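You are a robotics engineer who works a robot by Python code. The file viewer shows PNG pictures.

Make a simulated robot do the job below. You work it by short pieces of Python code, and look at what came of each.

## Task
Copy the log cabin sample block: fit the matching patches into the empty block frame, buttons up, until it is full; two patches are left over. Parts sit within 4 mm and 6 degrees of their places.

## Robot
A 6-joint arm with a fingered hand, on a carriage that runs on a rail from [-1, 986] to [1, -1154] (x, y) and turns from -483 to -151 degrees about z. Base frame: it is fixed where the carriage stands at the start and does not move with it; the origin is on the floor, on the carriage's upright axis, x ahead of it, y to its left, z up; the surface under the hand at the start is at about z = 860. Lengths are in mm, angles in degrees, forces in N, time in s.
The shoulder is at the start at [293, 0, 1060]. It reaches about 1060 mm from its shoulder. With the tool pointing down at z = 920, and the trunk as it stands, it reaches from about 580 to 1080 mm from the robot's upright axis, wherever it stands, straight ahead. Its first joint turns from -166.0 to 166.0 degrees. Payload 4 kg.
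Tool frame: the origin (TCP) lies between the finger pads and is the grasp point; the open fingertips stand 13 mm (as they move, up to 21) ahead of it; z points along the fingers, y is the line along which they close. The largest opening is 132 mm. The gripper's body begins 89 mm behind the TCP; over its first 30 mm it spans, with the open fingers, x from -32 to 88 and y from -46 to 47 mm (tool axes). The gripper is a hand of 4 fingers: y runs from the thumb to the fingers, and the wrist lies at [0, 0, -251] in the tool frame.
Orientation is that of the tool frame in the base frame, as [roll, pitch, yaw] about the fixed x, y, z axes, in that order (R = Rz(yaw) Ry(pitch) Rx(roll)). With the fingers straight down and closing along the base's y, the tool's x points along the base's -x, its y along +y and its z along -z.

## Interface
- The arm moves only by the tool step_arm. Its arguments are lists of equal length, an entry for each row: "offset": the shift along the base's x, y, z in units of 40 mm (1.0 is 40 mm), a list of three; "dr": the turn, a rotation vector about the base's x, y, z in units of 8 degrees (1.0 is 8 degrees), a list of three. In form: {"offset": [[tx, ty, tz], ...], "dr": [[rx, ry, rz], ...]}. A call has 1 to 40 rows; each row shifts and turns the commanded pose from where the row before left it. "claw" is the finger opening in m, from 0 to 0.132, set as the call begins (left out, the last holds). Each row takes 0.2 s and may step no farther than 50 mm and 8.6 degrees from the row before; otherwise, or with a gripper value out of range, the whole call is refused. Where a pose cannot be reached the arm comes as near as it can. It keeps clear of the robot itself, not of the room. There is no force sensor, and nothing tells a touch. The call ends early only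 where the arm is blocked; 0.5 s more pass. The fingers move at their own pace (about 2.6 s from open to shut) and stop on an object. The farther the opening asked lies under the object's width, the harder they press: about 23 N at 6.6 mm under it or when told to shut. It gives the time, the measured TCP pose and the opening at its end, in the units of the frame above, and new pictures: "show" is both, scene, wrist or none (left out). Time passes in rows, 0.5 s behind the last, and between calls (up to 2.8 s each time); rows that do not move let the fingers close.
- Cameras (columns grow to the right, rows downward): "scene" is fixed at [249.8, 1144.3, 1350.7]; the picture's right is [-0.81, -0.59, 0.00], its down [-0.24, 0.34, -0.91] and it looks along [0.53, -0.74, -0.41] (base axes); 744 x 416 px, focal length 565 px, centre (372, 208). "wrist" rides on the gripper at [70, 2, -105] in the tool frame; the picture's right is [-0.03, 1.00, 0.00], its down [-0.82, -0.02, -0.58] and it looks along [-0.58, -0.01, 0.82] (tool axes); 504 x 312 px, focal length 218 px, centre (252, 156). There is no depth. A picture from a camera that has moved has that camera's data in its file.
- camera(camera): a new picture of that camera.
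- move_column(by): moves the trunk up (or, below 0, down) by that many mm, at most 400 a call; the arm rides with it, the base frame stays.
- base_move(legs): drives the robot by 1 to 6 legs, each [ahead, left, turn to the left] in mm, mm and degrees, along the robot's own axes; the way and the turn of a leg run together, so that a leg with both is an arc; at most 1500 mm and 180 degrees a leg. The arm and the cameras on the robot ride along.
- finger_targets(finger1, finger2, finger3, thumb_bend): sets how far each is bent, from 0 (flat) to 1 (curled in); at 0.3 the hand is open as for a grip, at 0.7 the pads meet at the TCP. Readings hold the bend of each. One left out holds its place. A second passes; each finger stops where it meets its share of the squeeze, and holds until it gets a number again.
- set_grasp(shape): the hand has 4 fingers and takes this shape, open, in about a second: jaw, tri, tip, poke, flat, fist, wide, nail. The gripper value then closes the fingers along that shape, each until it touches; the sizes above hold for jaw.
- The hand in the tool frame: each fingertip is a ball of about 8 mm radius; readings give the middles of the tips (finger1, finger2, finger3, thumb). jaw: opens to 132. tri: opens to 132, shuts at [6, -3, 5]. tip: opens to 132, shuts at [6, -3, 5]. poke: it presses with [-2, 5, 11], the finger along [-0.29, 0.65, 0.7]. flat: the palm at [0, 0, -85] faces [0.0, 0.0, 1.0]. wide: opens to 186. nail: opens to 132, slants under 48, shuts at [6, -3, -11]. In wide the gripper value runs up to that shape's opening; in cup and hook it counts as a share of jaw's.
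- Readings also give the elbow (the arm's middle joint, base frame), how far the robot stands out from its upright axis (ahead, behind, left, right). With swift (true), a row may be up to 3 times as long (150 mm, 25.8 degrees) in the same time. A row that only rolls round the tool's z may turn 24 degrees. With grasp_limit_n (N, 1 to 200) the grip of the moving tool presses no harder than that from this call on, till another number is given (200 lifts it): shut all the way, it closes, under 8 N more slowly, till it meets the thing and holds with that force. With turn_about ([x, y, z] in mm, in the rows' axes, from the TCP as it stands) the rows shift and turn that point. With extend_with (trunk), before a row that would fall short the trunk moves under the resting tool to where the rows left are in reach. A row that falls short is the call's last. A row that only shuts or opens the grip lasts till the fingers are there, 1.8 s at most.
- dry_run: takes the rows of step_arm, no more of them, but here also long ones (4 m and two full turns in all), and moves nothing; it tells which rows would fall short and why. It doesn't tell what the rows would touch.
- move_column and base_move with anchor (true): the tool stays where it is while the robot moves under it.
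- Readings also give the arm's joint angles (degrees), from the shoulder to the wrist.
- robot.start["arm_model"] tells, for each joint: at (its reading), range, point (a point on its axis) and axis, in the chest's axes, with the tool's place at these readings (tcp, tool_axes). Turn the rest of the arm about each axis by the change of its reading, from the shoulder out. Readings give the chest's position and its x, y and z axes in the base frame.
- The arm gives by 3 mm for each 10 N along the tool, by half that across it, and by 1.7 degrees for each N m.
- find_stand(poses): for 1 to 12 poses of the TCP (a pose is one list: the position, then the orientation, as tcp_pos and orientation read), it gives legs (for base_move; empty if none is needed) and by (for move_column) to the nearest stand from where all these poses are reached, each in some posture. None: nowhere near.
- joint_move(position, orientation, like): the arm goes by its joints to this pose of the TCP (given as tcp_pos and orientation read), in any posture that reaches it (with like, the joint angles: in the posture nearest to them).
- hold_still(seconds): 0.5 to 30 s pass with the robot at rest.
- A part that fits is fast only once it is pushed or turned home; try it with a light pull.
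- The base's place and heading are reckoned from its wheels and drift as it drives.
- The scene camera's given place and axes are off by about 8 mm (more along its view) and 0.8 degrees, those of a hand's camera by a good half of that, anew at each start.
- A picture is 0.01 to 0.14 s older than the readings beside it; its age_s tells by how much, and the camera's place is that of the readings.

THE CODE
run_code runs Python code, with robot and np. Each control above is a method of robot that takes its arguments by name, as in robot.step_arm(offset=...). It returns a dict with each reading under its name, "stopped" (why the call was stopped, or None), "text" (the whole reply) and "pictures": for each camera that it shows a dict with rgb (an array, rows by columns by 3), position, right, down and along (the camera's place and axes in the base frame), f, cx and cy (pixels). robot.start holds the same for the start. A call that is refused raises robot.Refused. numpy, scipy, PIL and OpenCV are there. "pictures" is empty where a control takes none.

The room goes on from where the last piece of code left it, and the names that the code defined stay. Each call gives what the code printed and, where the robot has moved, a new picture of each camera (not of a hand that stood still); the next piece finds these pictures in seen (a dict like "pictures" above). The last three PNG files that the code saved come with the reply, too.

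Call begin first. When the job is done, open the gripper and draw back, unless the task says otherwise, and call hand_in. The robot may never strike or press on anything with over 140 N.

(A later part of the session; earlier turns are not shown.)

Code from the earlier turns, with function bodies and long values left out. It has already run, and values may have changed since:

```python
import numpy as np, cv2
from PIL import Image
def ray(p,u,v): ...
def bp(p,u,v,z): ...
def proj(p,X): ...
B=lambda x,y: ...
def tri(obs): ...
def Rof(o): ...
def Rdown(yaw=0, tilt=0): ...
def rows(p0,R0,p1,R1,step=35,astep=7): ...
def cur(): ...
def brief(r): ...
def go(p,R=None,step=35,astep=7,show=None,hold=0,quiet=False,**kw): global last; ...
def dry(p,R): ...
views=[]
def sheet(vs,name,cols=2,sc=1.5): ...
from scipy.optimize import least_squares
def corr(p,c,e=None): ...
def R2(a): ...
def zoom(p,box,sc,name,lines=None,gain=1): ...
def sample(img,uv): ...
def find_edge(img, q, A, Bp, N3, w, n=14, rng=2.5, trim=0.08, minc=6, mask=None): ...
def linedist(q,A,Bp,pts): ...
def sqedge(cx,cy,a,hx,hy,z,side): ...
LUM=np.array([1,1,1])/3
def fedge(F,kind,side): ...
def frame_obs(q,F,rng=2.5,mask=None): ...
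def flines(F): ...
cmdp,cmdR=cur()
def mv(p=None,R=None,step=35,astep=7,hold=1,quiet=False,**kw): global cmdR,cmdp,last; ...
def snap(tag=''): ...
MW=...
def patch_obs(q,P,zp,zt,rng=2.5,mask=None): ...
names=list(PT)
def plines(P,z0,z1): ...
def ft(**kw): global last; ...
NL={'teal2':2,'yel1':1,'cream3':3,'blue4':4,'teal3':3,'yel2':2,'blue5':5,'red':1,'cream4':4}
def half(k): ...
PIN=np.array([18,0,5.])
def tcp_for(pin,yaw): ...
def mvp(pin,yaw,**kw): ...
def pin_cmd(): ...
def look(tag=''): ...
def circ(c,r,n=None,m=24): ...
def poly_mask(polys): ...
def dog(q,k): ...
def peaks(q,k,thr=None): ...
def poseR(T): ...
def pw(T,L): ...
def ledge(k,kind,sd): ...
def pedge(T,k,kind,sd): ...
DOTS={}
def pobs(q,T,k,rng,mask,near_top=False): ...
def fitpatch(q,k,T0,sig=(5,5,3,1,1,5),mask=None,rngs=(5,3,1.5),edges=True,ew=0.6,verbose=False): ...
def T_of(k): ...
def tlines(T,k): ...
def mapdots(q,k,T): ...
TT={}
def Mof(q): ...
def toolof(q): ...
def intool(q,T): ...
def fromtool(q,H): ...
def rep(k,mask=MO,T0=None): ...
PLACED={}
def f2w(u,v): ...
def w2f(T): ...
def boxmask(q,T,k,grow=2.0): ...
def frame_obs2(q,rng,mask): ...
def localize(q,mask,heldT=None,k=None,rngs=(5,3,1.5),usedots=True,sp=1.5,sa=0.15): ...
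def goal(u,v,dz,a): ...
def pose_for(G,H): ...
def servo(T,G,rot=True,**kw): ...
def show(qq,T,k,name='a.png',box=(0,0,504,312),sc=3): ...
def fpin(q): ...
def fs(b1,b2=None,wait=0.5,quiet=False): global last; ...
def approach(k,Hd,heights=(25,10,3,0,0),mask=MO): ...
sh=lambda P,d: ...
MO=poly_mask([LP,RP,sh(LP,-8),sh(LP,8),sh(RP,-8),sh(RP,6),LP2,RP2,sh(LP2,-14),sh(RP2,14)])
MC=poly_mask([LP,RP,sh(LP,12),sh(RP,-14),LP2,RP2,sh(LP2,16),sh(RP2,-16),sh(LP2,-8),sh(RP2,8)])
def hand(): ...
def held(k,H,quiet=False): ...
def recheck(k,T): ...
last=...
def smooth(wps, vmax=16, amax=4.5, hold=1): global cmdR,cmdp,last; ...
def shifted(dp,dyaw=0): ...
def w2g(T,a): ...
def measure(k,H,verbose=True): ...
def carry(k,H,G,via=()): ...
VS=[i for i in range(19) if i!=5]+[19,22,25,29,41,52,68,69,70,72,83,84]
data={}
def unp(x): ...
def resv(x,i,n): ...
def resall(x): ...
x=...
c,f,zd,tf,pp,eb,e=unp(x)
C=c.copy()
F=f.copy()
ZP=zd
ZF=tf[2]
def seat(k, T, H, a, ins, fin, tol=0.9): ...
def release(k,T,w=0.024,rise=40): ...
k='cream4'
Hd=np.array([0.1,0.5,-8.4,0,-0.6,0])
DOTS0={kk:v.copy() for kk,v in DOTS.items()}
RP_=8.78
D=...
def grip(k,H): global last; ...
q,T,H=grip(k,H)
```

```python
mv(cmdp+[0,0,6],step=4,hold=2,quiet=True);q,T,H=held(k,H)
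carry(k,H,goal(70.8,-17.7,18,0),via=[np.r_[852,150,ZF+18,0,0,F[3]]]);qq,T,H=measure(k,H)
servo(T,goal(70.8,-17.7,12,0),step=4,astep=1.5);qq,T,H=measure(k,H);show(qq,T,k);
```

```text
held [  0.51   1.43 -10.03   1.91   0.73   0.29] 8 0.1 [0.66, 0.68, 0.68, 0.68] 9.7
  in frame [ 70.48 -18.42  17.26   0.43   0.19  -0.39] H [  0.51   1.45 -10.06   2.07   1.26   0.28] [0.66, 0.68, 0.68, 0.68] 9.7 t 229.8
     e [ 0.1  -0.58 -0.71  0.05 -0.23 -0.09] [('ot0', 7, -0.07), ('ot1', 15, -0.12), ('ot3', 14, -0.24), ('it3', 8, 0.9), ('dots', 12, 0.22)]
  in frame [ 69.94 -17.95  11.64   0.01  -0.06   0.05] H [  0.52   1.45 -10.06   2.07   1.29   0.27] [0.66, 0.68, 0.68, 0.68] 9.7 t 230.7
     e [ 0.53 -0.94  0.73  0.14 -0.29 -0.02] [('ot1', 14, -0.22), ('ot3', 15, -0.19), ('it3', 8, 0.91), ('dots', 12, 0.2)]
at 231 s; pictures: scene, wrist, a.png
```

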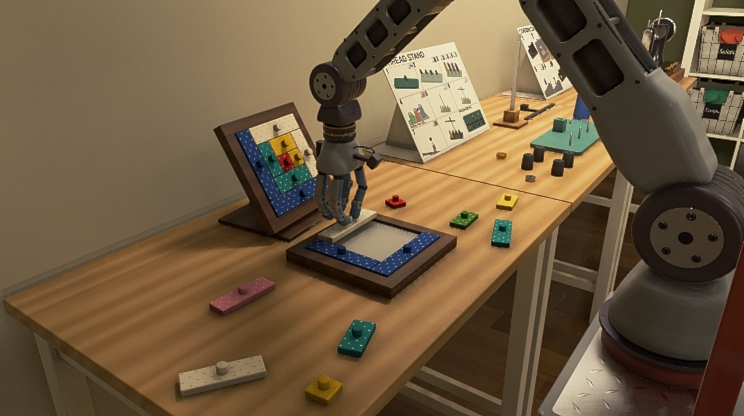

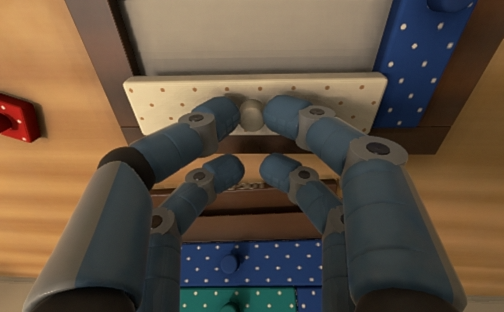

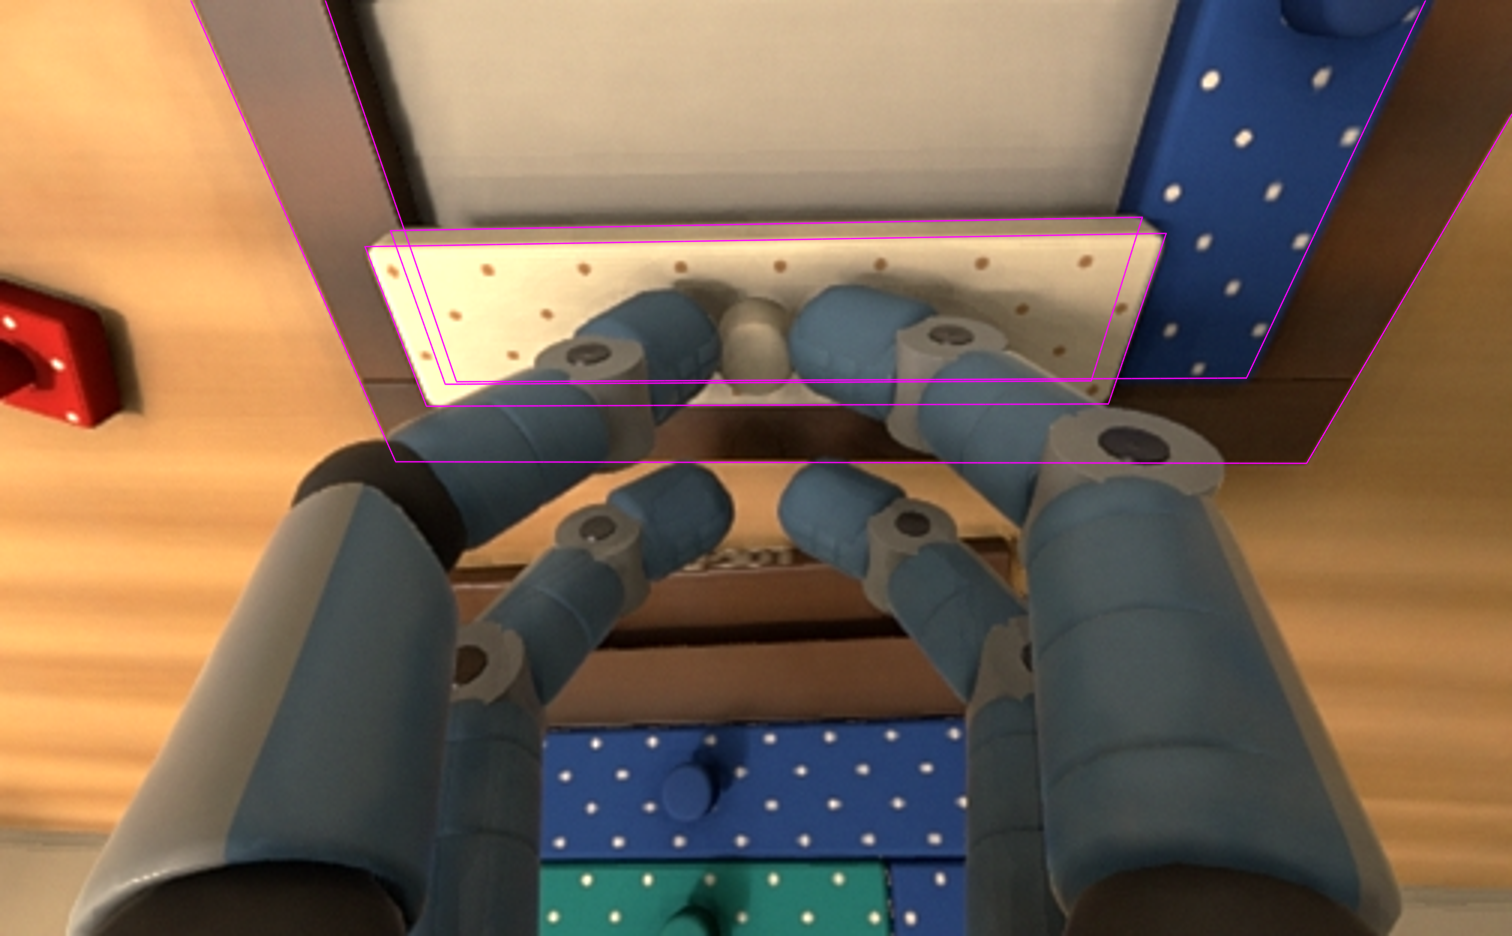

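```python
qq,T,H=seat(k,T,H,0,(70.6,-17.7),(72.5,-18.2))
```

```text
in frame [ 71.67 -18.07   5.84   4.75   0.17  -0.36] H [ 0.47  1.77 -9.94  6.19  1.3  -0.19] [0.66, 0.68, 0.68, 0.68] 9.7 t 231.6
  in frame [ 70.94 -18.57   4.49   5.44  -2.45  -0.41] H [ 1.15  1.34 -9.2  11.63 -1.39 -0.71] [0.67, 0.68, 0.68, 0.67] 10.0 t 232.9
Traceback (most recent call last):
  File "code45", line 2, in <module>
    qq,T,H=seat(k,T,H,0,(70.6,-17.7),(72.5,-18.2))
           ~~~~^^^^^^^^^^^^^^^^^^^^^^^^^^^^^^^^^^^
  File "code39", line 12, in seat
    if w2f(T)[2]>3: show(qq,T,k);raise RuntimeError('does not go down')
                                 ^^^^^^^^^^^^^^^^^^^^^^^^^^^^^^^^^^^^^^
RuntimeError: does not go down
at 233 s; pictures: scene, wrist, a.png
```

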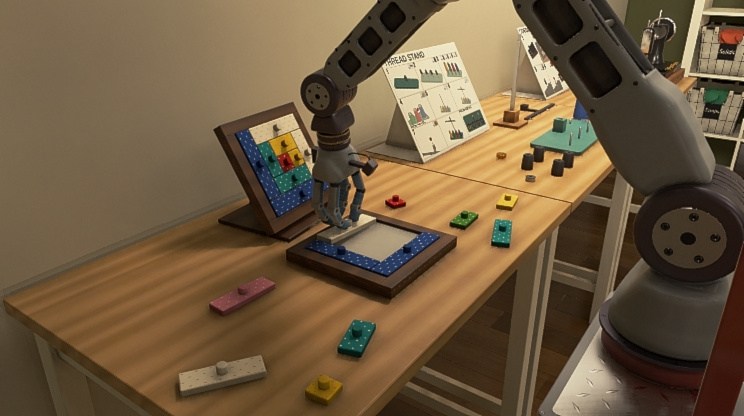

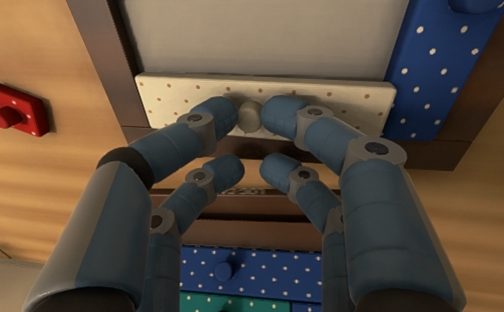

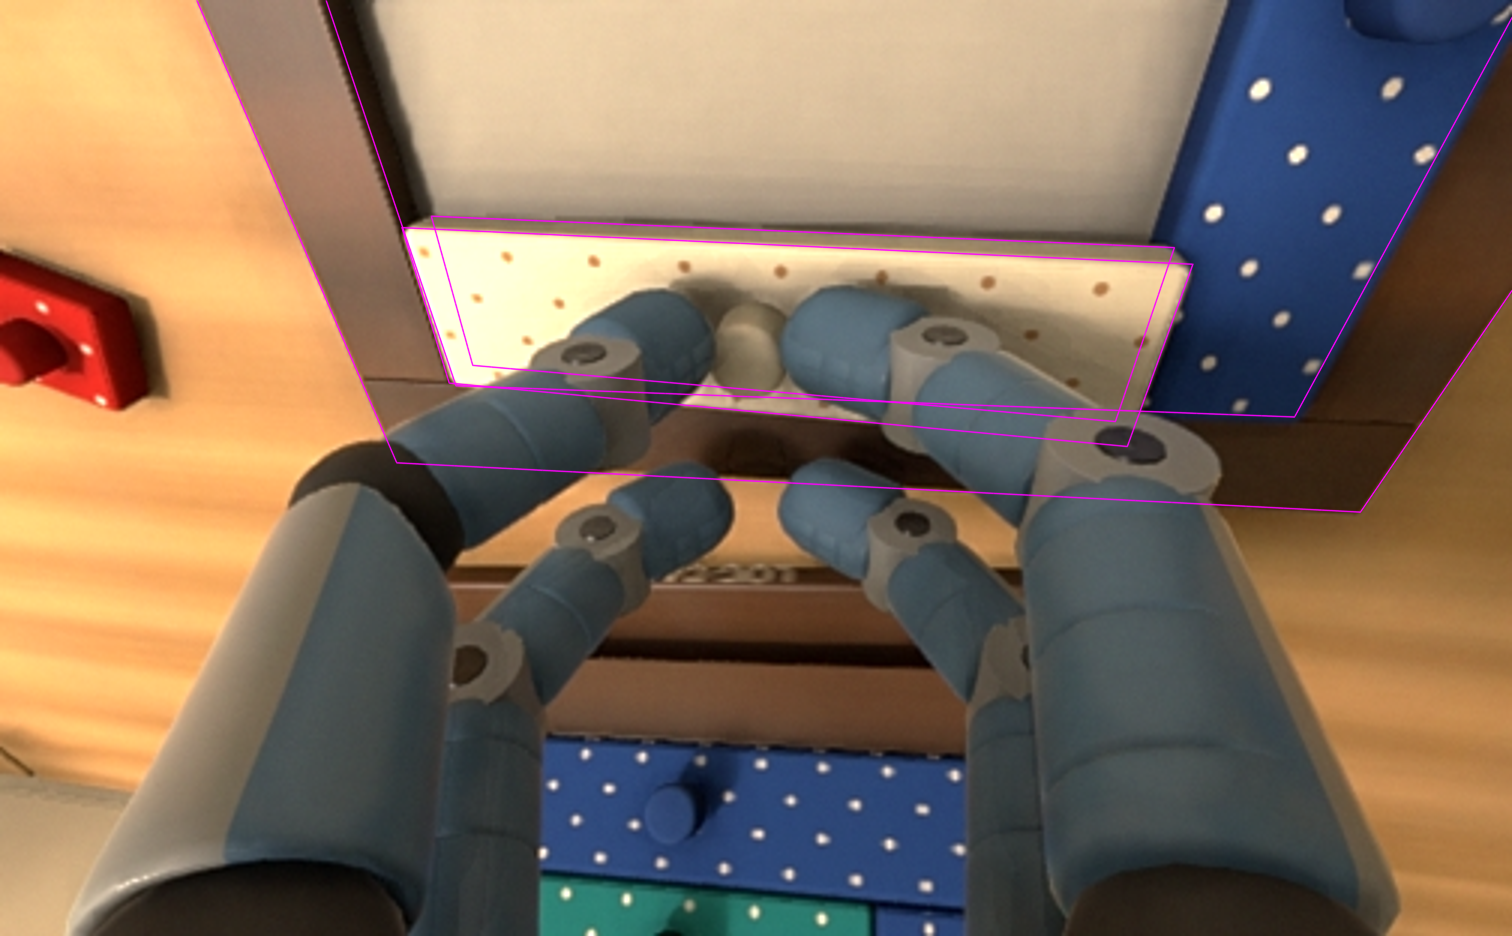

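```python
Hc=H.copy();Tc=T.copy();qc=qq
EE={i:e[n] for n,i in enumerate(VS)} if np.ndim(e)==2 else None
c_,f_,zd_,tf_,pp_,eb_,e_=unp(x)
rowsS=[]
for n,i in enumerate(VS):
    if i>72 or i in(41,52,68):continue
    q=corr(views[i],C,e_[n]);m=MW if i<19 else MO;img=q['rgb'].astype(float)
    for kk in names:
        if kk not in data[i]['dots'] or kk[:3] in('cre','yel'):continue
        j=names.index(kk);T0=np.r_[pp_[j,:2],ZP,0,0,pp_[j,2]]
        T1,inf=fitpatch(q,kk,T0,mask=m,edges=False,sig=(1,1,.05,.05,.05,.3),rngs=(2,1.5))
        if inf['nd']<4 or np.linalg.norm(T1[:3]-q['position'])>260:continue
        for sd in range(4):
            A,Bp,N=pedge(T1,kk,'t',sd);dd=(q['position']-A)@N;Ln=np.linalg.norm(A-Bp)
            if dd>0:
                A,Bp,N=pedge(T1,kk,'b',sd)
                if N[1]>0.4: continue
            pts=find_edge(img,q,A,Bp,N,[1,0,0] if kk!='red' else [0,1,0],n=int(max(8,Ln/4)),rng=3,trim=5/Ln,mask=m)
            if len(pts)<4:continue
            cn=np.array([(q['position']-T1[:3])@N,q['position'][2]-T1[2]]);hs=[]
            for u,v in pts:
                d=ray(q,u,v);d2=np.array([d@N,d[2]]);d2/=np.linalg.norm(d2);mm=np.array([-d2[1],d2[0]]);hs.append([np.arctan2(mm[1],mm[0]),mm@cn])
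            hs=np.array(hs);ph=np.median(hs[:,0]);hw=half(kk)[sd%2]+1
            # value relative to a sharp full-cell edge at the dot plane
            h=np.median(hs[:,1]-hw*np.cos(hs[:,0]))
            sc=np.linalg.norm(proj(q,(A+Bp)/2+0.5*(N*np.cos(ph)+np.array([0,0,np.sin(ph)])))-proj(q,(A+Bp)/2))*2
            rowsS.append((kk,sd,i,np.degrees(ph),h,1/sc,len(pts)))
keys=sorted({(r[0],r[1]%2) for r in rowsS})
def mod(p,r):
    g,gl,rr,zt,zb,b=p[:6];ph=np.radians(r[3]);off=p[6+keys.index((r[0],r[1]%2))]*(1 if r[1]<2 else -1)
    return (-(gl if r[1]%2 else g)/2+off-rr)*np.cos(ph)+((zt-rr) if ph>0 else (zb+rr))*np.sin(ph)+rr+b*r[5]
for bs in(0.01,0.2):
    so=least_squares(lambda p:np.r_[[(mod(p,r)-r[4])/0.12 for r in rowsS],p[5]/bs,p[3]/0.3,p[6:]/1],[1,1,1.5,0,-10,0]+[0]*len(keys),loss='soft_l1')
    print(so.x.round(2),np.sqrt(np.diag(np.linalg.inv(so.jac.T@so.jac)))[:6].round(2),np.median(abs(so.fun))*.12)
print(keys)
for r in sorted(rowsS,key=lambda r:r[3]): print(r[0],r[1],r[2],round(r[3]),round(r[4]-so.x[6+keys.index((r[0],r[1]%2))]*(1 if r[1]<2 else -1)*np.cos(np.radians(r[3])),2),end=' | ')
L=[pedge(PLACED['blue4'],'blue4','t',sd)[:2] for sd in range(4)]
L=[np.linspace(l[0],l[1],30) for l in L];L=[l[(l-qq['position'])@qq['along']>20] for l in L]
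qprev=localize(corr(views[-3],C),MC,fromtool(corr(views[-3],C),np.array([.52,1.45,-10.06,2.07,1.29,.27])),k)[0]
Image.fromarray(np.hstack([zoom(qprev,(340,30,440,150),7.5,None,[l for l in L if len(l)>1],2),zoom(qq,(345,30,445,150),7.5,None,[l for l in L if len(l)>1],2)])).save('a.png')
```

```text
[  0.54   0.34   3.11   0.01 -11.84   0.     0.66   0.11   0.68  -0.03   0.63   0.56   0.69   0.16   0.61   0.01] [0.15 0.17 0.49 0.27 0.37 0.01] 0.04202123755049303
[  0.59   0.39   3.13   0.01 -11.78   0.05   0.65   0.11   0.67  -0.03   0.61   0.56   0.68   0.17   0.6    0.01] [0.18 0.2  0.49 0.27 0.39 0.1 ] 0.040326831817870494
[('blue4', 0), ('blue4', 1), ('blue5', 0), ('blue5', 1), ('red', 0), ('red', 1), ('teal2', 0), ('teal2', 1), ('teal3', 0), ('teal3', 1)]
blue4 2 9 -38 6.01 | red 2 16 -33 5.1 | red 3 16 -28 4.14 | blue4 2 11 -21 3.06 | blue5 2 16 -20 2.85 | blue4 2 12 -19 2.7 | red 2 17 -17 2.38 | teal2 2 9 -17 2.47 | teal3 2 14 -17 2.32 | teal3 2 15 -16 2.33 | teal2 2 10 -16 2.23 | teal3 3 15 -16 2.36 | blue4 2 72 -15 2.09 | blue5 2 29 -15 1.99 | blue5 2 25 -14 1.88 | blue4 2 70 -14 1.85 | red 3 18 -13 1.79 | blue5 2 22 -13 1.76 | blue5 2 19 -12 1.56 | blue4 2 69 -11 1.43 | red 3 17 -8 1.02 | teal2 1 9 2 0.19 | teal2 0 12 3 -0.38 | red 0 18 3 -0.46 | blue5 0 17 5 -0.72 | teal3 1 14 7 0.31 | teal2 3 12 15 -0.79 | blue4 3 9 15 -0.98 | red 1 17 18 -1.07 | blue4 3 12 20 -1.05 | teal2 3 9 21 -0.96 | blue4 0 69 22 -1.21 | blue4 1 69 22 -1.11 | red 1 18 24 -1.16 | blue4 3 69 24 -1.13 | blue4 1 12 24 -1.08 | blue5 0 19 24 -1.3 | teal3 3 14 25 -1.06 | blue5 1 16 26 -1.22 | teal2 0 10 26 -1.22 | teal3 0 15 27 -1.32 | teal3 0 14 27 -1.28 | blue5 0 22 27 -1.32 | red 0 17 27 -1.31 | teal2 0 9 27 -1.35 | blue5 3 16 27 -1.3 | blue4 0 70 28 -1.22 | blue4 1 70 28 -1.3 | blue5 0 25 28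 -1.36 | blue4 1 9 28 -1.18 | blue4 0 12 29 -1.29 | blue5 0 29 30 -1.29 | blue5 0 16 30 -1.31 | blue5 1 19 30 -1.32 | blue4 3 70 30 -1.19 | blue4 0 72 30 -1.3 | blue4 1 72 30 -1.32 | blue4 0 11 31 -1.29 | blue5 3 19 32 -1.33 | blue4 3 72 32 -1.22 | blue5 1 22 33 -1.36 | blue5 3 22 35 -1.36 | blue5 1 25 35 -1.43 | blue5 3 25 36 -1.38 | blue5 1 29 36 -1.36 | red 1 16 37 -1.43 | blue5 3 29 37 -1.41 | red 0 16 42 -1.41 | teal2 3 10 45 -1.38 | blue4 0 9 46 -1.57 |
at 233 s; pictures: a.png
```

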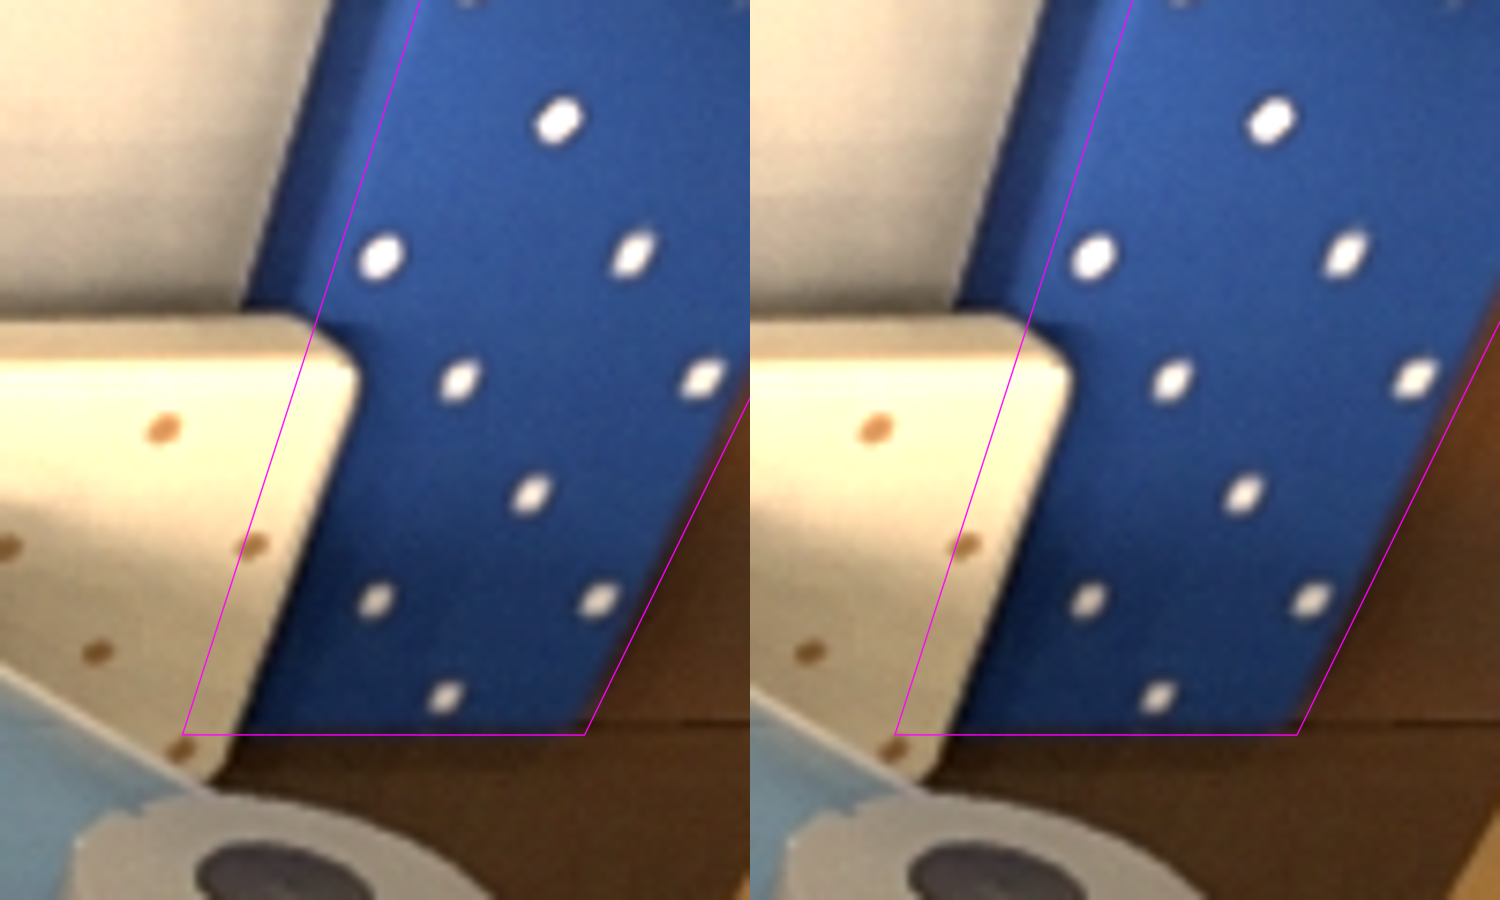

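```python
GAP=0.6;TH=12.0;RR=3.0
for kk in names:
    D=DOTS0[kk];n=NL[kk];Lh=(36*n-GAP)/2;pt=Lh/n
    r=np.round((D[:,0]+12.5)/8.84);par=(r+(1 if kk=='yel1' else 0))%2
    j=np.round((D[:,1]+Lh)/pt-0.25-0.5*par);I=np.c_[(r-1.5)*8.85,-Lh+pt*(0.25+0.5*par+j),0*r]
    d=D-I;m=np.median(d,0);ok=np.linalg.norm((d-m)[:,:2],axis=1)<1.0
    sl=np.polyfit(I[ok,1],D[ok,1],1)[0];print(kk,m.round(2),'slope',round(sl,4),'sd',d[ok,:2].std(0).round(2))
    if kk[:3]=='cre': ok&=(abs(I[:,1])<Lh-5.5)
    DOTS[kk]=I[ok]
    if kk in PLACED: PLACED[kk][:3]=pw(PLACED[kk],m)
    elif kk!=k: TT[kk][:3]=pw(TT[kk],m)
for kk in PLACED: print(kk,w2f(PLACED[kk]).round(2))
def sil(T,k,sd,q):
    # silhouette line of a rounded edge
    A,Bp,N=ledge(k,'t',sd);cl=(q['position']-T[:3])@poseR(T);hw=half(k)[sd%2];cn=np.array([cl@N,cl[2]])
    c=np.array([hw-RR,-RR if cn[0]<hw else -TH+RR]);d=cn-c;al=np.arctan2(d[1],d[0])-np.arccos(RR/np.linalg.norm(d))
    p=c+RR*np.array([np.cos(al),np.sin(al)]);off=N*(p[0]-hw)+np.array([0,0,p[1]])
    return pw(T,A+off),pw(T,Bp+off),poseR(T)@N,cn[0]>=hw
def fitpatch(q,k,T0,sig=(5,5,3,1,1,5),mask=None,rngs=(5,3,1.5),edges=True,ew=0.8,verbose=False):
    T=np.array(T0,float);pk=peaks(q,k);img=q['rgb'].astype(float)
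    for rng in rngs:
        ob=[];dl=np.zeros((0,3));du=np.zeros((0,2))
        if edges:
            for sd in range(4):
                A,Bp,N,bot=sil(T,k,sd,q);Ln=np.linalg.norm(A-Bp)
                if bot and (k[:3] in('yel','cre') or N[1]>0.4) and edges!='all':continue
                pts=find_edge(img,q,A,Bp,N,None,n=int(min(16,max(8,Ln/4))),rng=rng,trim=5/Ln,mask=mask)
                if len(pts)>1: ob.append((sd,pts))
        if len(pk):
            uv=proj(q,pw(T,DOTS[k]));D=np.linalg.norm(uv[:,None]-pk[None],axis=2);j=D.argmin(1);ok=D.min(1)<rng*1.2
            if mask is not None: ok&=~mask[pk[j,1].astype(int),pk[j,0].astype(int)]
            dl=DOTS[k][ok];du=pk[j[ok]]
        def res(x):
            o=[linedist(q,*sil(x,k,sd,q)[:2],pts)/ew for sd,pts in ob]
            if len(dl): o.append(((proj(q,pw(x,dl))-du)/0.15).ravel())
            return np.concatenate(o+[(x-T0)/sig])
        T=least_squares(res,T,loss='soft_l1').x
    info=dict(nd=len(dl),rd=round(float(np.sqrt(np.mean((proj(q,pw(T,dl))-du)**2))),2) if len(dl) else None,e=[(sd,len(pts),round(float(np.median(linedist(q,*sil(T,k,sd,q)[:2],pts))),2)) for sd,pts in ob])
    if verbose: print(k,T.round(2),info)
    return T,info
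for i,kk,H0,m in[(32,'blue5',[0,2.9,-7.8,0,0,0],MO),(72,'blue4',[.65,.97,-8.2,0,0,0],MO),(84,'blue4',[.9,.5,-9.7,0,1.5,0],MC),(len(views)-3,k,[1.3,1.7,-10,2,1.3,.3],MC),(len(views)-1,k,[2,1.6,-9.2,11.6,-1.4,-.7],MC)]:
    q=corr(views[i],C);T,inf=fitpatch(q,kk,fromtool(q,np.array(H0,float)),mask=m,sig=(3,3,3,3,3,3));print(i,intool(q,T).round(2),inf)
H=intool(q,T)
```

```text
teal2 [ 0.49 -0.1   0.  ] slope 1.0038 sd [0.07 0.1 ]
yel1 [ 0.68  0.05 -0.  ] slope 0.9869 sd [0.22 0.2 ]
cream3 [0.41 0.66 0.  ] slope 1.0028 sd [0.13 0.16]
blue4 [ 0.56 -0.03  0.  ] slope 1.0006 sd [0.05 0.06]
teal3 [ 0.49 -0.23  0.  ] slope 1.0014 sd [0.06 0.08]
yel2 [ 0.76 -0.35  0.  ] slope 0.995 sd [0.28 0.16]
blue5 [ 0.58 -0.1   0.  ] slope 0.9998 sd [0.08 0.08]
red [0.54 0.43 0.  ] slope 1.0044 sd [0.09 0.07]
cream4 [0.92 0.3  0.  ] slope 0.9976 sd [0.22 0.19]
blue5 [-72.36  -0.43   0.     0.     0.    -0.02]
blue4 [ 18.1   71.74  -0.3    0.     0.   -90.32]
32 [-0.14  2.77 -7.9  -0.09 -0.32  0.01] {'nd': 18, 'rd': 0.11, 'e': [(0, 4, 0.03), (1, 8, 0.09), (2, 16, -0.21), (3, 8, 0.05)]}
72 [ 0.42  0.94 -7.95  0.11 -0.87 -0.17] {'nd': 13, 'rd': 0.09, 'e': [(0, 3, 0.11), (1, 6, 0.09), (2, 16, -0.09), (3, 6, 0.08)]}
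84 [ 0.75  0.45 -9.5   0.21  1.23 -0.12] {'nd': 12, 'rd': 0.12, 'e': [(0, 3, -0.05), (1, 6, 0.18), (3, 5, 0.15)]}
102 [ 1.27  1.77 -9.71  1.85  2.35  0.23] {'nd': 8, 'rd': 0.09, 'e': [(0, 4, -0.14), (1, 6, 0.16), (3, 6, 0.44)]}
104 [ 1.95  1.71 -8.91 11.14 -0.37 -0.65] {'nd': 7, 'rd': 0.07, 'e': [(0, 5, -0.1), (1, 5, 0.18), (3, 7, 0.35)]}
at 233 s; pictures: none, as the robot has not moved
```

```python
rowsF=[]
for n,i in enumerate(VS):
    if i>18:continue
    q=corr(views[i],C,e_[n]);img=q['rgb'].astype(float)
    if i in(9,10,11,12,14,15,16,17,18):continue
    for sd in range(4):
        for kd in('ot','it','if'):
            A,Bp,N=fedge(F,kd,sd);dd=(q['position']-A)@N
            if kd=='ot' and dd>-3 or kd=='it' and dd<3 or kd=='if' and (dd>-40 or sd==3):continue
            if min((A-q['position'])@q['along'],(Bp-q['position'])@q['along'])<30:continue
            pts=find_edge(img,q,A,Bp,N,LUM if kd=='ot' else -LUM,n=30,rng=2.5,mask=MW)
            if len(pts)<6:continue
            Nn=N if kd=='ot' else -N
            cn=np.array([(q['position']-np.r_[F[:2],0])@Nn,q['position'][2]]);xs=[];ph=[]
            for u,v in pts:
                d=ray(q,u,v);d2=np.array([d@Nn,d[2]]);zr=ZF-12 if kd=='if' else ZF-4
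                xs.append(cn[0]+(zr-cn[1])*d2[0]/d2[1]);ph.append(np.arctan2(d2[0],-d2[1]))
            rowsF.append((kd,sd,i,np.median(ph),np.median(xs)))
def modF(p,r):
    ho,hi,rr,dz,ox,oy=p;kd,sd,i,th,_=r;off=[ox,oy,-ox,-oy][sd]
    if kd=='if':return -(hi+off)
    ins=rr*(1+np.tan(th)-1/np.cos(th))-dz*np.tan(th)
    return (ho+off-ins) if kd=='ot' else -(hi+off)-ins
so=least_squares(lambda p:np.r_[[(modF(p,r)-r[4])/0.2 for r in rowsF]],[114,90.5,1,0,0,0],loss='soft_l1')
print(so.x.round(2),np.sqrt(np.diag(np.linalg.inv(so.jac.T@so.jac))).round(2))
for r in sorted(rowsF,key=lambda r:(r[0],r[3])): print(r[0],r[1],r[2],round(np.degrees(r[3])),round(r[4],2),round(r[4]-modF(so.x,r),2),end=' | ')
```

```text
[113.98  90.54   0.16  -0.78   0.3   -0.02] [0.19 0.08 0.83 0.37 0.07 0.07]
if 0 8 -54 -91.07 -0.22 | if 0 13 -51 -91.11 -0.26 | if 0 3 -49 -91.17 -0.32 | if 0 4 -42 -91.11 -0.26 | if 0 6 -42 -91.21 -0.37 | if 1 4 -40 -90.98 -0.46 | if 0 0 -39 -90.92 -0.07 | if 0 1 -34 -90.98 -0.13 | if 0 2 -28 -90.67 0.18 | if 0 7 -27 -90.8 0.05 | if 1 8 -23 -90.45 0.07 | if 1 2 -19 -90.44 0.09 | if 1 13 -19 -90.33 0.19 | if 1 0 -19 -89.72 0.8 | if 1 3 -19 -90.34 0.18 | if 2 7 -17 -90.38 -0.13 | if 1 1 -16 -90.12 0.4 | it 2 6 6 -90.21 0.12 | it 2 4 6 -90.34 0.01 | it 1 6 10 -90.52 0.17 | it 2 13 19 -90.54 0.01 | it 2 3 19 -90.53 0.02 | it 1 7 19 -90.56 0.27 | it 2 0 20 -90.74 -0.16 | it 2 8 20 -90.58 0.0 | ot 3 4 5 113.84 -0.09 | ot 3 0 10 114.2 0.36 | ot 2 7 23 113.48 0.18 | ot 1 3 25 113.8 0.26 | ot 3 1 25 113.47 -0.11 | ot 1 2 26 113.89 0.36 | ot 1 13 26 113.68 0.16 | ot 1 8 30 113.53 0.09 | ot 3 3 31 113.38 -0.09 | ot 3 2 31 113.34 -0.13 | ot 0 7 32 113.62 -0.1 | ot 0 2 33 113.45 -0.26 | ot 3 13 36 113.21 -0.15 | ot 3 8 37 113.1 -0.24 | ot 0 1 38 113.54 -0.06 | ot 0 0 42 113.21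 -0.29 | ot 1 4 44 113.32 0.2 | ot 0 6 46 113.42 0.03 | ot 0 4 46 113.28 -0.09 | ot 3 6 48 113.25 0.21 | ot 0 3 52 113.1 -0.08 | ot 3 7 52 113.03 0.13 | ot 0 13 55 112.96 -0.1 | ot 0 8 58 113.07 0.13 |
at 233 s; pictures: none, as the robot has not moved
```

```python
F=np.array([F[0]+0.3,F[1],ZF-4.8,F[3],113.95,90.5,ZF-12,ZP-12])
for kk in PLACED: print(kk,w2f(PLACED[kk]).round(2))
qq,T,H=measure(k,H)
print('pin cmd',pin_cmd().round(1),'actual',(toolof(qq)[0]+toolof(qq)[1].apply(PIN)).round(1),(cmdR*Rdown(0).inv()).as_euler('xyz',degrees=True).round(1))
mv(cmdp+[0,0,2.0],step=2,hold=2,quiet=True);qq,T,H=measure(k,H,False)
mv(cmdp+[0,-1.2,0],step=1,hold=2,quiet=True);qq,T,H=measure(k,H);show(qq,T,k);
```

```text
blue5 [-72.66  -0.42   0.     0.     0.    -0.02]
blue4 [ 17.8   71.74  -0.3    0.     0.   -90.32]
  in frame [ 71.31 -18.33   4.87   5.02  -1.35  -0.46] H [ 1.96  1.72 -8.93 11.12 -0.31 -0.64] [0.67, 0.68, 0.68, 0.67] 10.0 t 232.9
     e [-0.25 -1.13 -0.79  0.82 -0.07  0.03] [('ot1', 10, -0.24), ('ot3', 15, 0.0), ('dots', 11, 0.57)]
pin cmd [853.8 365.2 902.3] actual [853.4 362.5 903.5] [-7.1 -1.   1.2]
  in frame [ 71.25 -18.22   5.     5.07  -1.36  -0.53] H [ 1.96  1.96 -9.3  11.18 -0.36 -0.67] [0.67, 0.68, 0.68, 0.68] 9.6 t 233.6
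  in frame [ 71.54 -18.39   4.64   4.76  -1.47  -0.34] H [ 1.86  2.27 -9.22 10.98 -0.34 -0.42] [0.67, 0.68, 0.68, 0.68] 9.5 t 234.5
     e [-0.85 -2.62 -0.46  0.69 -0.11 -0.02] [('ot1', 10, -0.32), ('ot3', 15, -0.16), ('it3', 7, 1.18), ('dots', 9, 0.49)]
at 235 s; pictures: scene, wrist, a.png
```

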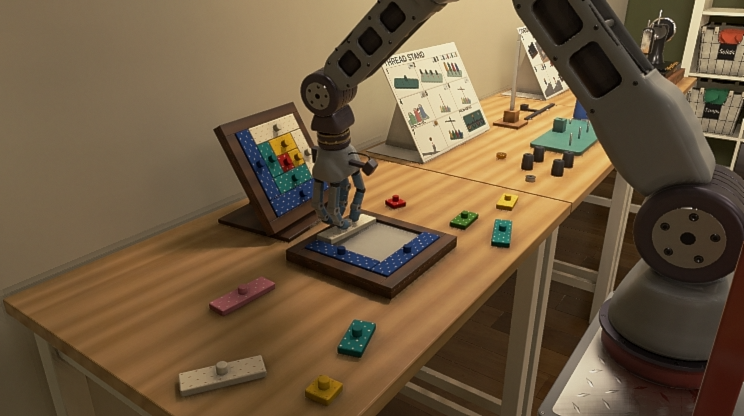

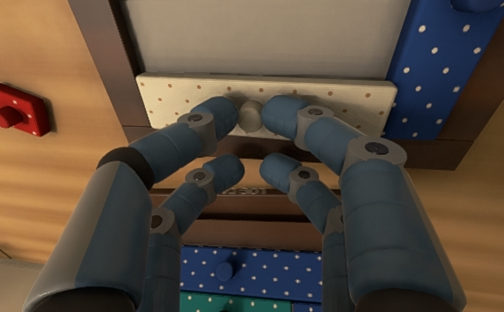

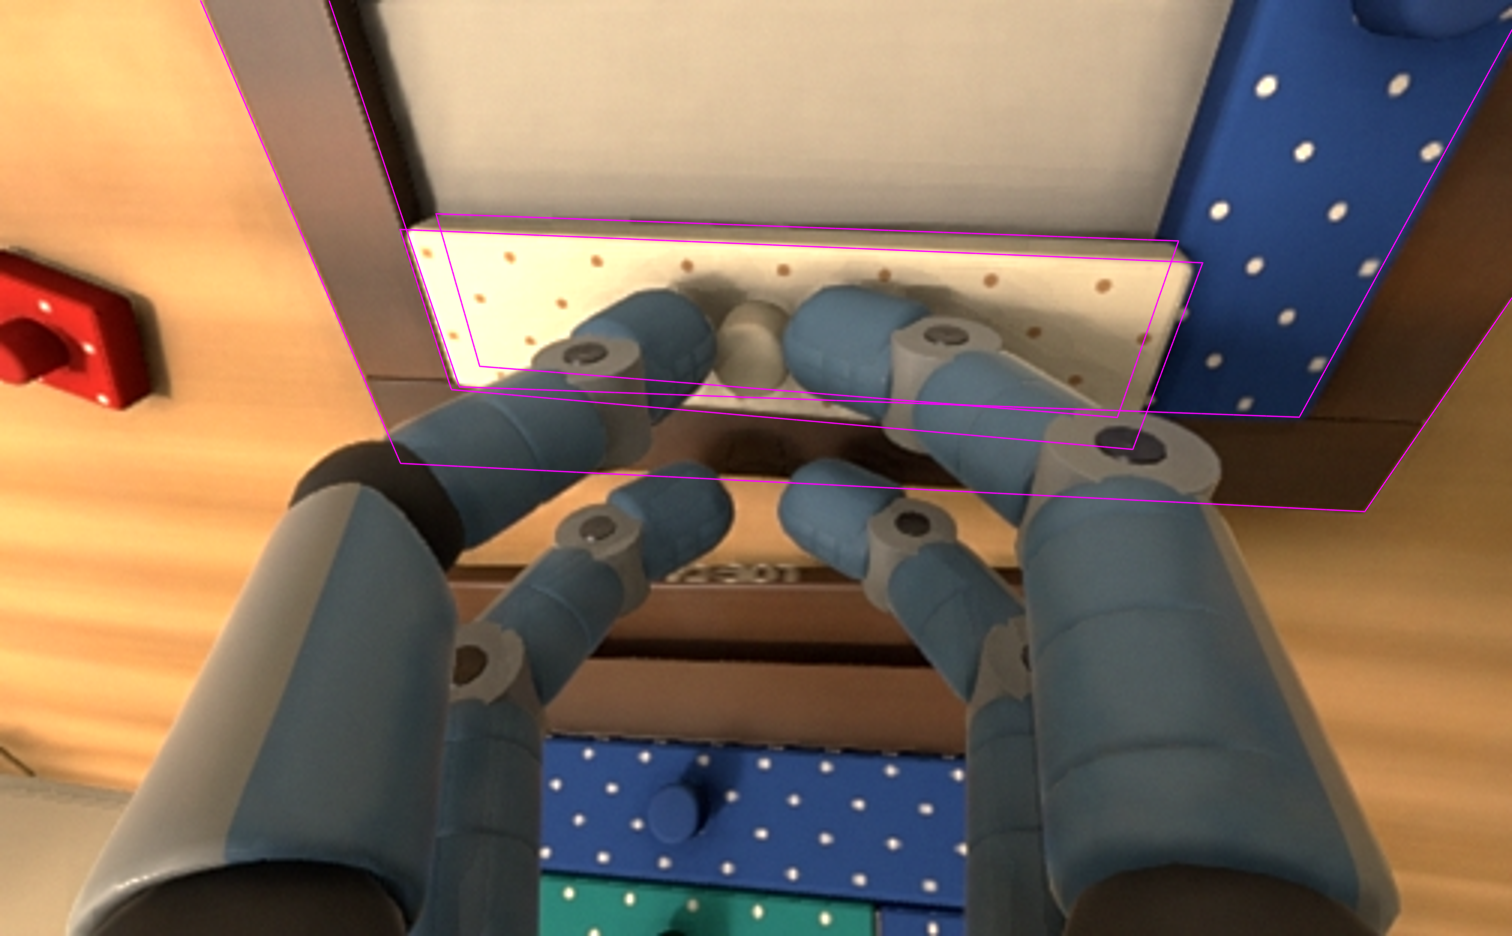

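```python
for i in(102,103,104,len(views)-2,len(views)-1):
    q=corr(views[i],C);Tk,inf=fitpatch(q,k,fromtool(q,{102:np.array([1.27,1.77,-9.71,1.85,2.35,.23]),103:np.array([1.27,2,-9.6,6,2.35,0])}.get(i,H)),mask=MC,sig=(3,3,3,3,3,3));Hk=intool(q,Tk)
    q2,e,inf=localize(q,MC,Tk,k,usedots=False);Tk=fromtool(q2,Hk)
    Tb,inf2=fitpatch(q2,'blue4',PLACED['blue4'],mask=MC|boxmask(q2,Tk,k),edges=False,sig=(2,2,1,2,1,1))
    print(i,e.round(2),inf,'\n   cream',w2f(Tk).round(2),'\n   blue4',w2f(Tb).round(2),inf2)
zoom(q2,(340,0,504,180),5,'a.png',None,2.2);zoom(q2,(95,30,215,170),6.5,'b.png',None,1.5);
```

```text
102 [-0.01  0.49  1.29 -0.47 -0.12 -0.02] [('ot1', 15, 0.02), ('ot3', 14, -0.13), ('it3', 8, 0.25)] 
   cream [ 69.81 -16.36  12.58  -0.82   1.23  -0.05] 
   blue4 [ 17.31  73.06  -0.75  -0.     0.22 -90.36] {'nd': 13, 'rd': 0.36, 'e': []}
103 [-0.01  1.28  0.33 -0.51 -0.1  -0.04] [('ot1', 14, -0.0), ('ot3', 15, -0.11), ('it3', 8, 0.23)] 
   cream [ 71.33 -15.17   6.99   3.17   1.29  -0.42] 
   blue4 [ 16.92  73.55  -0.94   0.21  -0.14 -90.01] {'nd': 11, 'rd': 0.11, 'e': []}
104 [-0.01  1.84 -0.34 -0.49 -0.09 -0.1 ] [('ot1', 10, -0.0), ('ot3', 15, -0.13), ('it3', 8, 0.25)] 
   cream [ 71.57 -15.65   5.37   3.74  -1.38  -0.56] 
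   blue4 [ 18.26  74.32  -2.06   0.33   1.32 -90.29] {'nd': 11, 'rd': 0.28, 'e': []}
106 [-0.01  1.84 -0.34 -0.46 -0.08 -0.09] [('ot1', 11, -0.01), ('ot3', 15, -0.11), ('it3', 8, 0.27)] 
   cream [ 71.64 -15.59   5.45   3.79  -1.39  -0.56] 
   blue4 [ 17.89  73.32  -0.69   0.09   0.15 -89.93] {'nd': 9, 'rd': 0.16, 'e': []}
107 [-0.    0.06  0.09 -0.47 -0.03 -0.06] [('ot1', 10, 0.01), ('ot3', 15, -0.09), ('it3', 8, 0.24)] 
   cream [ 72.4  -16.     5.2    3.59  -1.39  -0.35] 
   blue4 [ 18.64  73.91  -1.82   0.71   0.21 -90.18] {'nd': 9, 'rd': 0.17, 'e': []}
at 235 s; pictures: a.png, b.png
```

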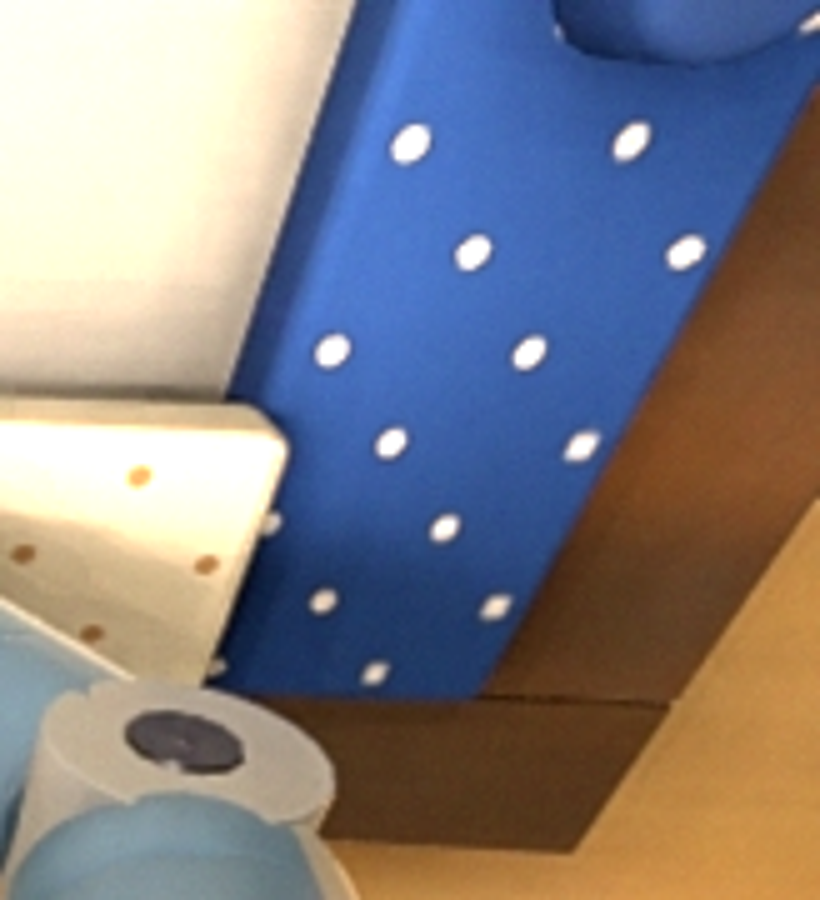

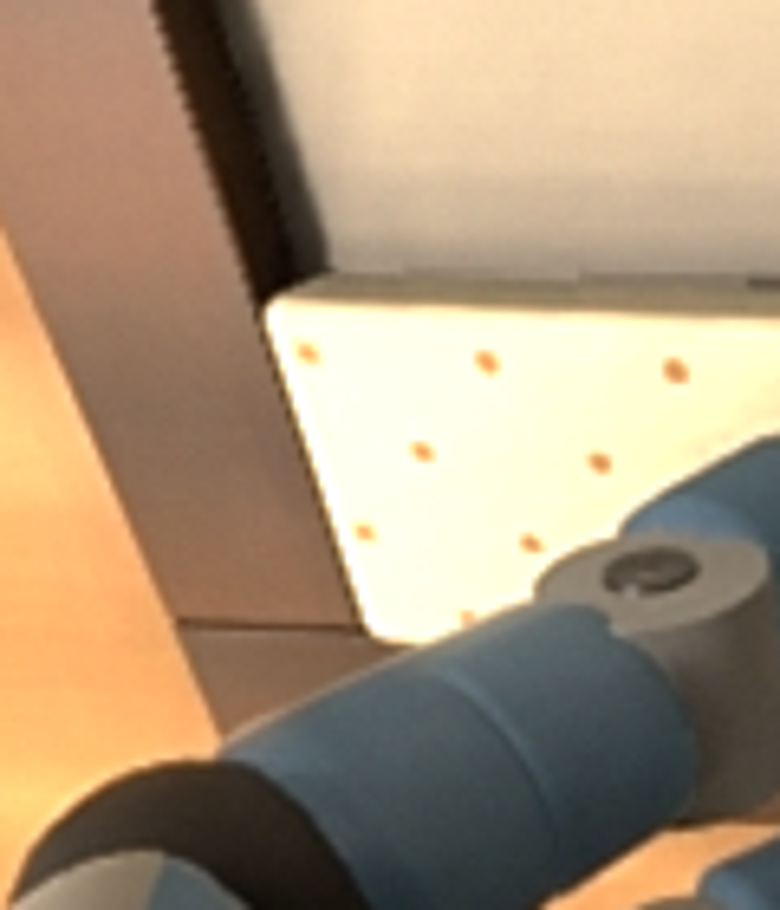

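```python
def rob(r): return np.sign(r)*np.sqrt(2*(np.sqrt(1+r*r)-1))
def frame_obs2(q,rng,mask):
    img=q['rgb'].astype(float);obs=[]
    for side in range(4):
        def fe(kind,w,r,off=0):
            A,Bp,N=fedge(F,kind,side);A=A+N*off;Bp=Bp+N*off
            da,db=(A-q['position'])@q['along'],(Bp-q['position'])@q['along']
            if max(da,db)<40:return
            if da<40:A=A+(Bp-A)*(40-da)/(db-da)
            elif db<40:Bp=Bp+(A-Bp)*(40-db)/(da-db)
            pts=find_edge(img,q,A,Bp,N,w,n=40,rng=r,trim=0.03,mask=mask)
            if len(pts)>2: obs.append((kind+str(side),A,Bp,pts))
        A,Bp,N=fedge(F,'ot',side);dd=(q['position']-A)@N
        if dd<-3: fe('ot',LUM,rng)
        A,Bp,N=fedge(F,'it',side);dd=(q['position']-A)@N
        if dd>3: fe('it',-LUM,rng)
        elif dd<-50: fe('it',[1,0,0],min(rng,2),0.35)
    return obs
def localize(q,mask,heldT=None,k=None,rngs=(5,3,1.5),usedots=True,sp=1.2,sa=0.1,free={},update=False):
    Z=np.zeros(6);ks=[kk for kk in PLACED if kk!=k] if usedots else [];pks={kk:peaks(q,kk) for kk in ks};x=np.zeros(6+3*len(ks))
    m0=mask|boxmask(q,heldT,k,1.0) if heldT is not None else mask.copy()
    sg=np.r_[[sp]*3,[sa]*3,np.array([[free.get(kk,0.2),free.get(kk,0.2),free.get(kk,0.2)/2] for kk in ks]).ravel()]
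    def PP(x,n): return PLACED[ks[n]]+np.r_[x[6+3*n:8+3*n],0,0,0,x[8+3*n]]
    for rng in rngs:
        qq=corr(q,Z,x[:6]);m=m0.copy()
        for kk,T in PLACED.items(): m|=boxmask(qq,T,kk,grow=1.5)
        ob=frame_obs2(qq,rng,m);dd=[]
        for n,kk in enumerate(ks):
            pk=pks[kk];L=DOTS[kk][(pw(PP(x,n),DOTS[kk])-qq['position'])@qq['along']>30]
            if not len(L) or not len(pk):continue
            uv=proj(qq,pw(PP(x,n),L));D=np.linalg.norm(uv[:,None]-pk[None],axis=2);j=D.argmin(1);ok=(D.min(1)<rng)&~m0[pk[j,1].astype(int),pk[j,0].astype(int)]
            if ok.sum():dd.append((n,L[ok],pk[j[ok]]))
        def res(x):
            qq=corr(q,Z,x[:6])
            return np.concatenate([rob(linedist(qq,A,Bp,pts)/0.35)*min(1,(4/len(pts))**.5) for _,A,Bp,pts in ob]+[rob(((proj(qq,pw(PP(x,n),L))-uv)/(0.4 if ks[n][:3] in('cre','yel') else 0.25)).ravel()) for n,L,uv in dd]+[x/sg])
        x=least_squares(res,x).x
    qq=corr(q,Z,x[:6])
    inf=[(n,len(pts),round(float(np.median(linedist(qq,A,Bp,pts))),2)) for n,A,Bp,pts in ob]
    for n,L,uv in dd:
        inf.append((ks[n],len(L),round(float(np.median(np.linalg.norm(proj(qq,pw(PP(x,n),L))-uv,axis=1))),2),w2f(PP(x,n))[[0,1,5]].round(2).tolist()))
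        if update: PLACED[ks[n]]=PP(x,n)
    return qq,x[:6],inf
PLACED['blue4'][2]=ZF
for i in(102,103,104,len(views)-1):
    q=corr(views[i],C);Tk,inf=fitpatch(q,k,fromtool(q,{102:np.array([1.27,1.77,-9.71,1.85,2.35,.23]),103:np.array([1.27,2,-9.6,6,2.35,0])}.get(i,H)),mask=MC,sig=(3,3,3,3,3,3));Hk=intool(q,Tk)
    q2,e,inf=localize(q,MC,Tk,k,free={'blue4':1.0});Tk=fromtool(q2,Hk)
    print(i,e.round(2),inf,'\n   cream',w2f(Tk).round(2))
```

```text
102 [ 0.38 -0.46  1.04 -0.04 -0.03 -0.01] [('ot1', 14, 0.02), ('ot3', 14, -0.13), ('it3', 8, 0.13), ('blue4', 12, 0.11, [17.54, 72.08, -90.25])] 
   cream [ 70.16 -17.19  12.37  -0.39   1.31  -0.03]
103 [ 0.57  0.25  0.09 -0.03 -0.02 -0.04] [('ot1', 13, 0.05), ('ot3', 15, -0.14), ('it3', 8, 0.18), ('blue4', 11, 0.09, [17.4, 72.51, -89.95])] 
   cream [ 71.88 -16.08   6.78   3.64   1.37  -0.41]
104 [-0.01  0.81 -0.48 -0.   -0.02 -0.06] [('ot1', 11, 0.08), ('ot3', 14, -0.14), ('it3', 8, 0.21), ('blue4', 10, 0.17, [17.8, 72.4, -89.84])] 
   cream [ 71.55 -16.58   5.23   4.22  -1.31  -0.53]
107 [-0.33 -0.91 -0.07 -0.03  0.01 -0.03] [('ot1', 10, 0.05), ('ot3', 14, -0.1), ('it3', 8, 0.16), ('blue4', 9, 0.13, [18.04, 72.45, -89.89])] 
   cream [ 72.06 -16.86   5.06   4.04  -1.35  -0.34]
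at 235 s; pictures: none, as the robot has not moved
```

```python
PLACED['blue4']=goal(17.8,72.45,0,-89.9)
for i in range(5):
    mv(cmdp+[-0.15,-0.9,0],step=1,hold=2,quiet=True);qq,T,H=measure(k,H,False)
    if w2f(T)[1]<-18.2:break
show(qq,T,k);
```

```text
in frame [ 71.41 -18.03   3.86   0.05   0.48  -0.2 ] H [  1.63   2.69 -10.07   7.03   1.45  -0.04] [0.66, 0.68, 0.68, 0.68] 9.1 t 235.2
  in frame [ 70.73 -18.3    3.82   0.09   0.79  -0.05] H [  1.58   2.84 -10.09   7.16   1.81   0.09] [0.66, 0.68, 0.68, 0.68] 9.1 t 235.9
at 236 s; pictures: scene, wrist, a.png
```

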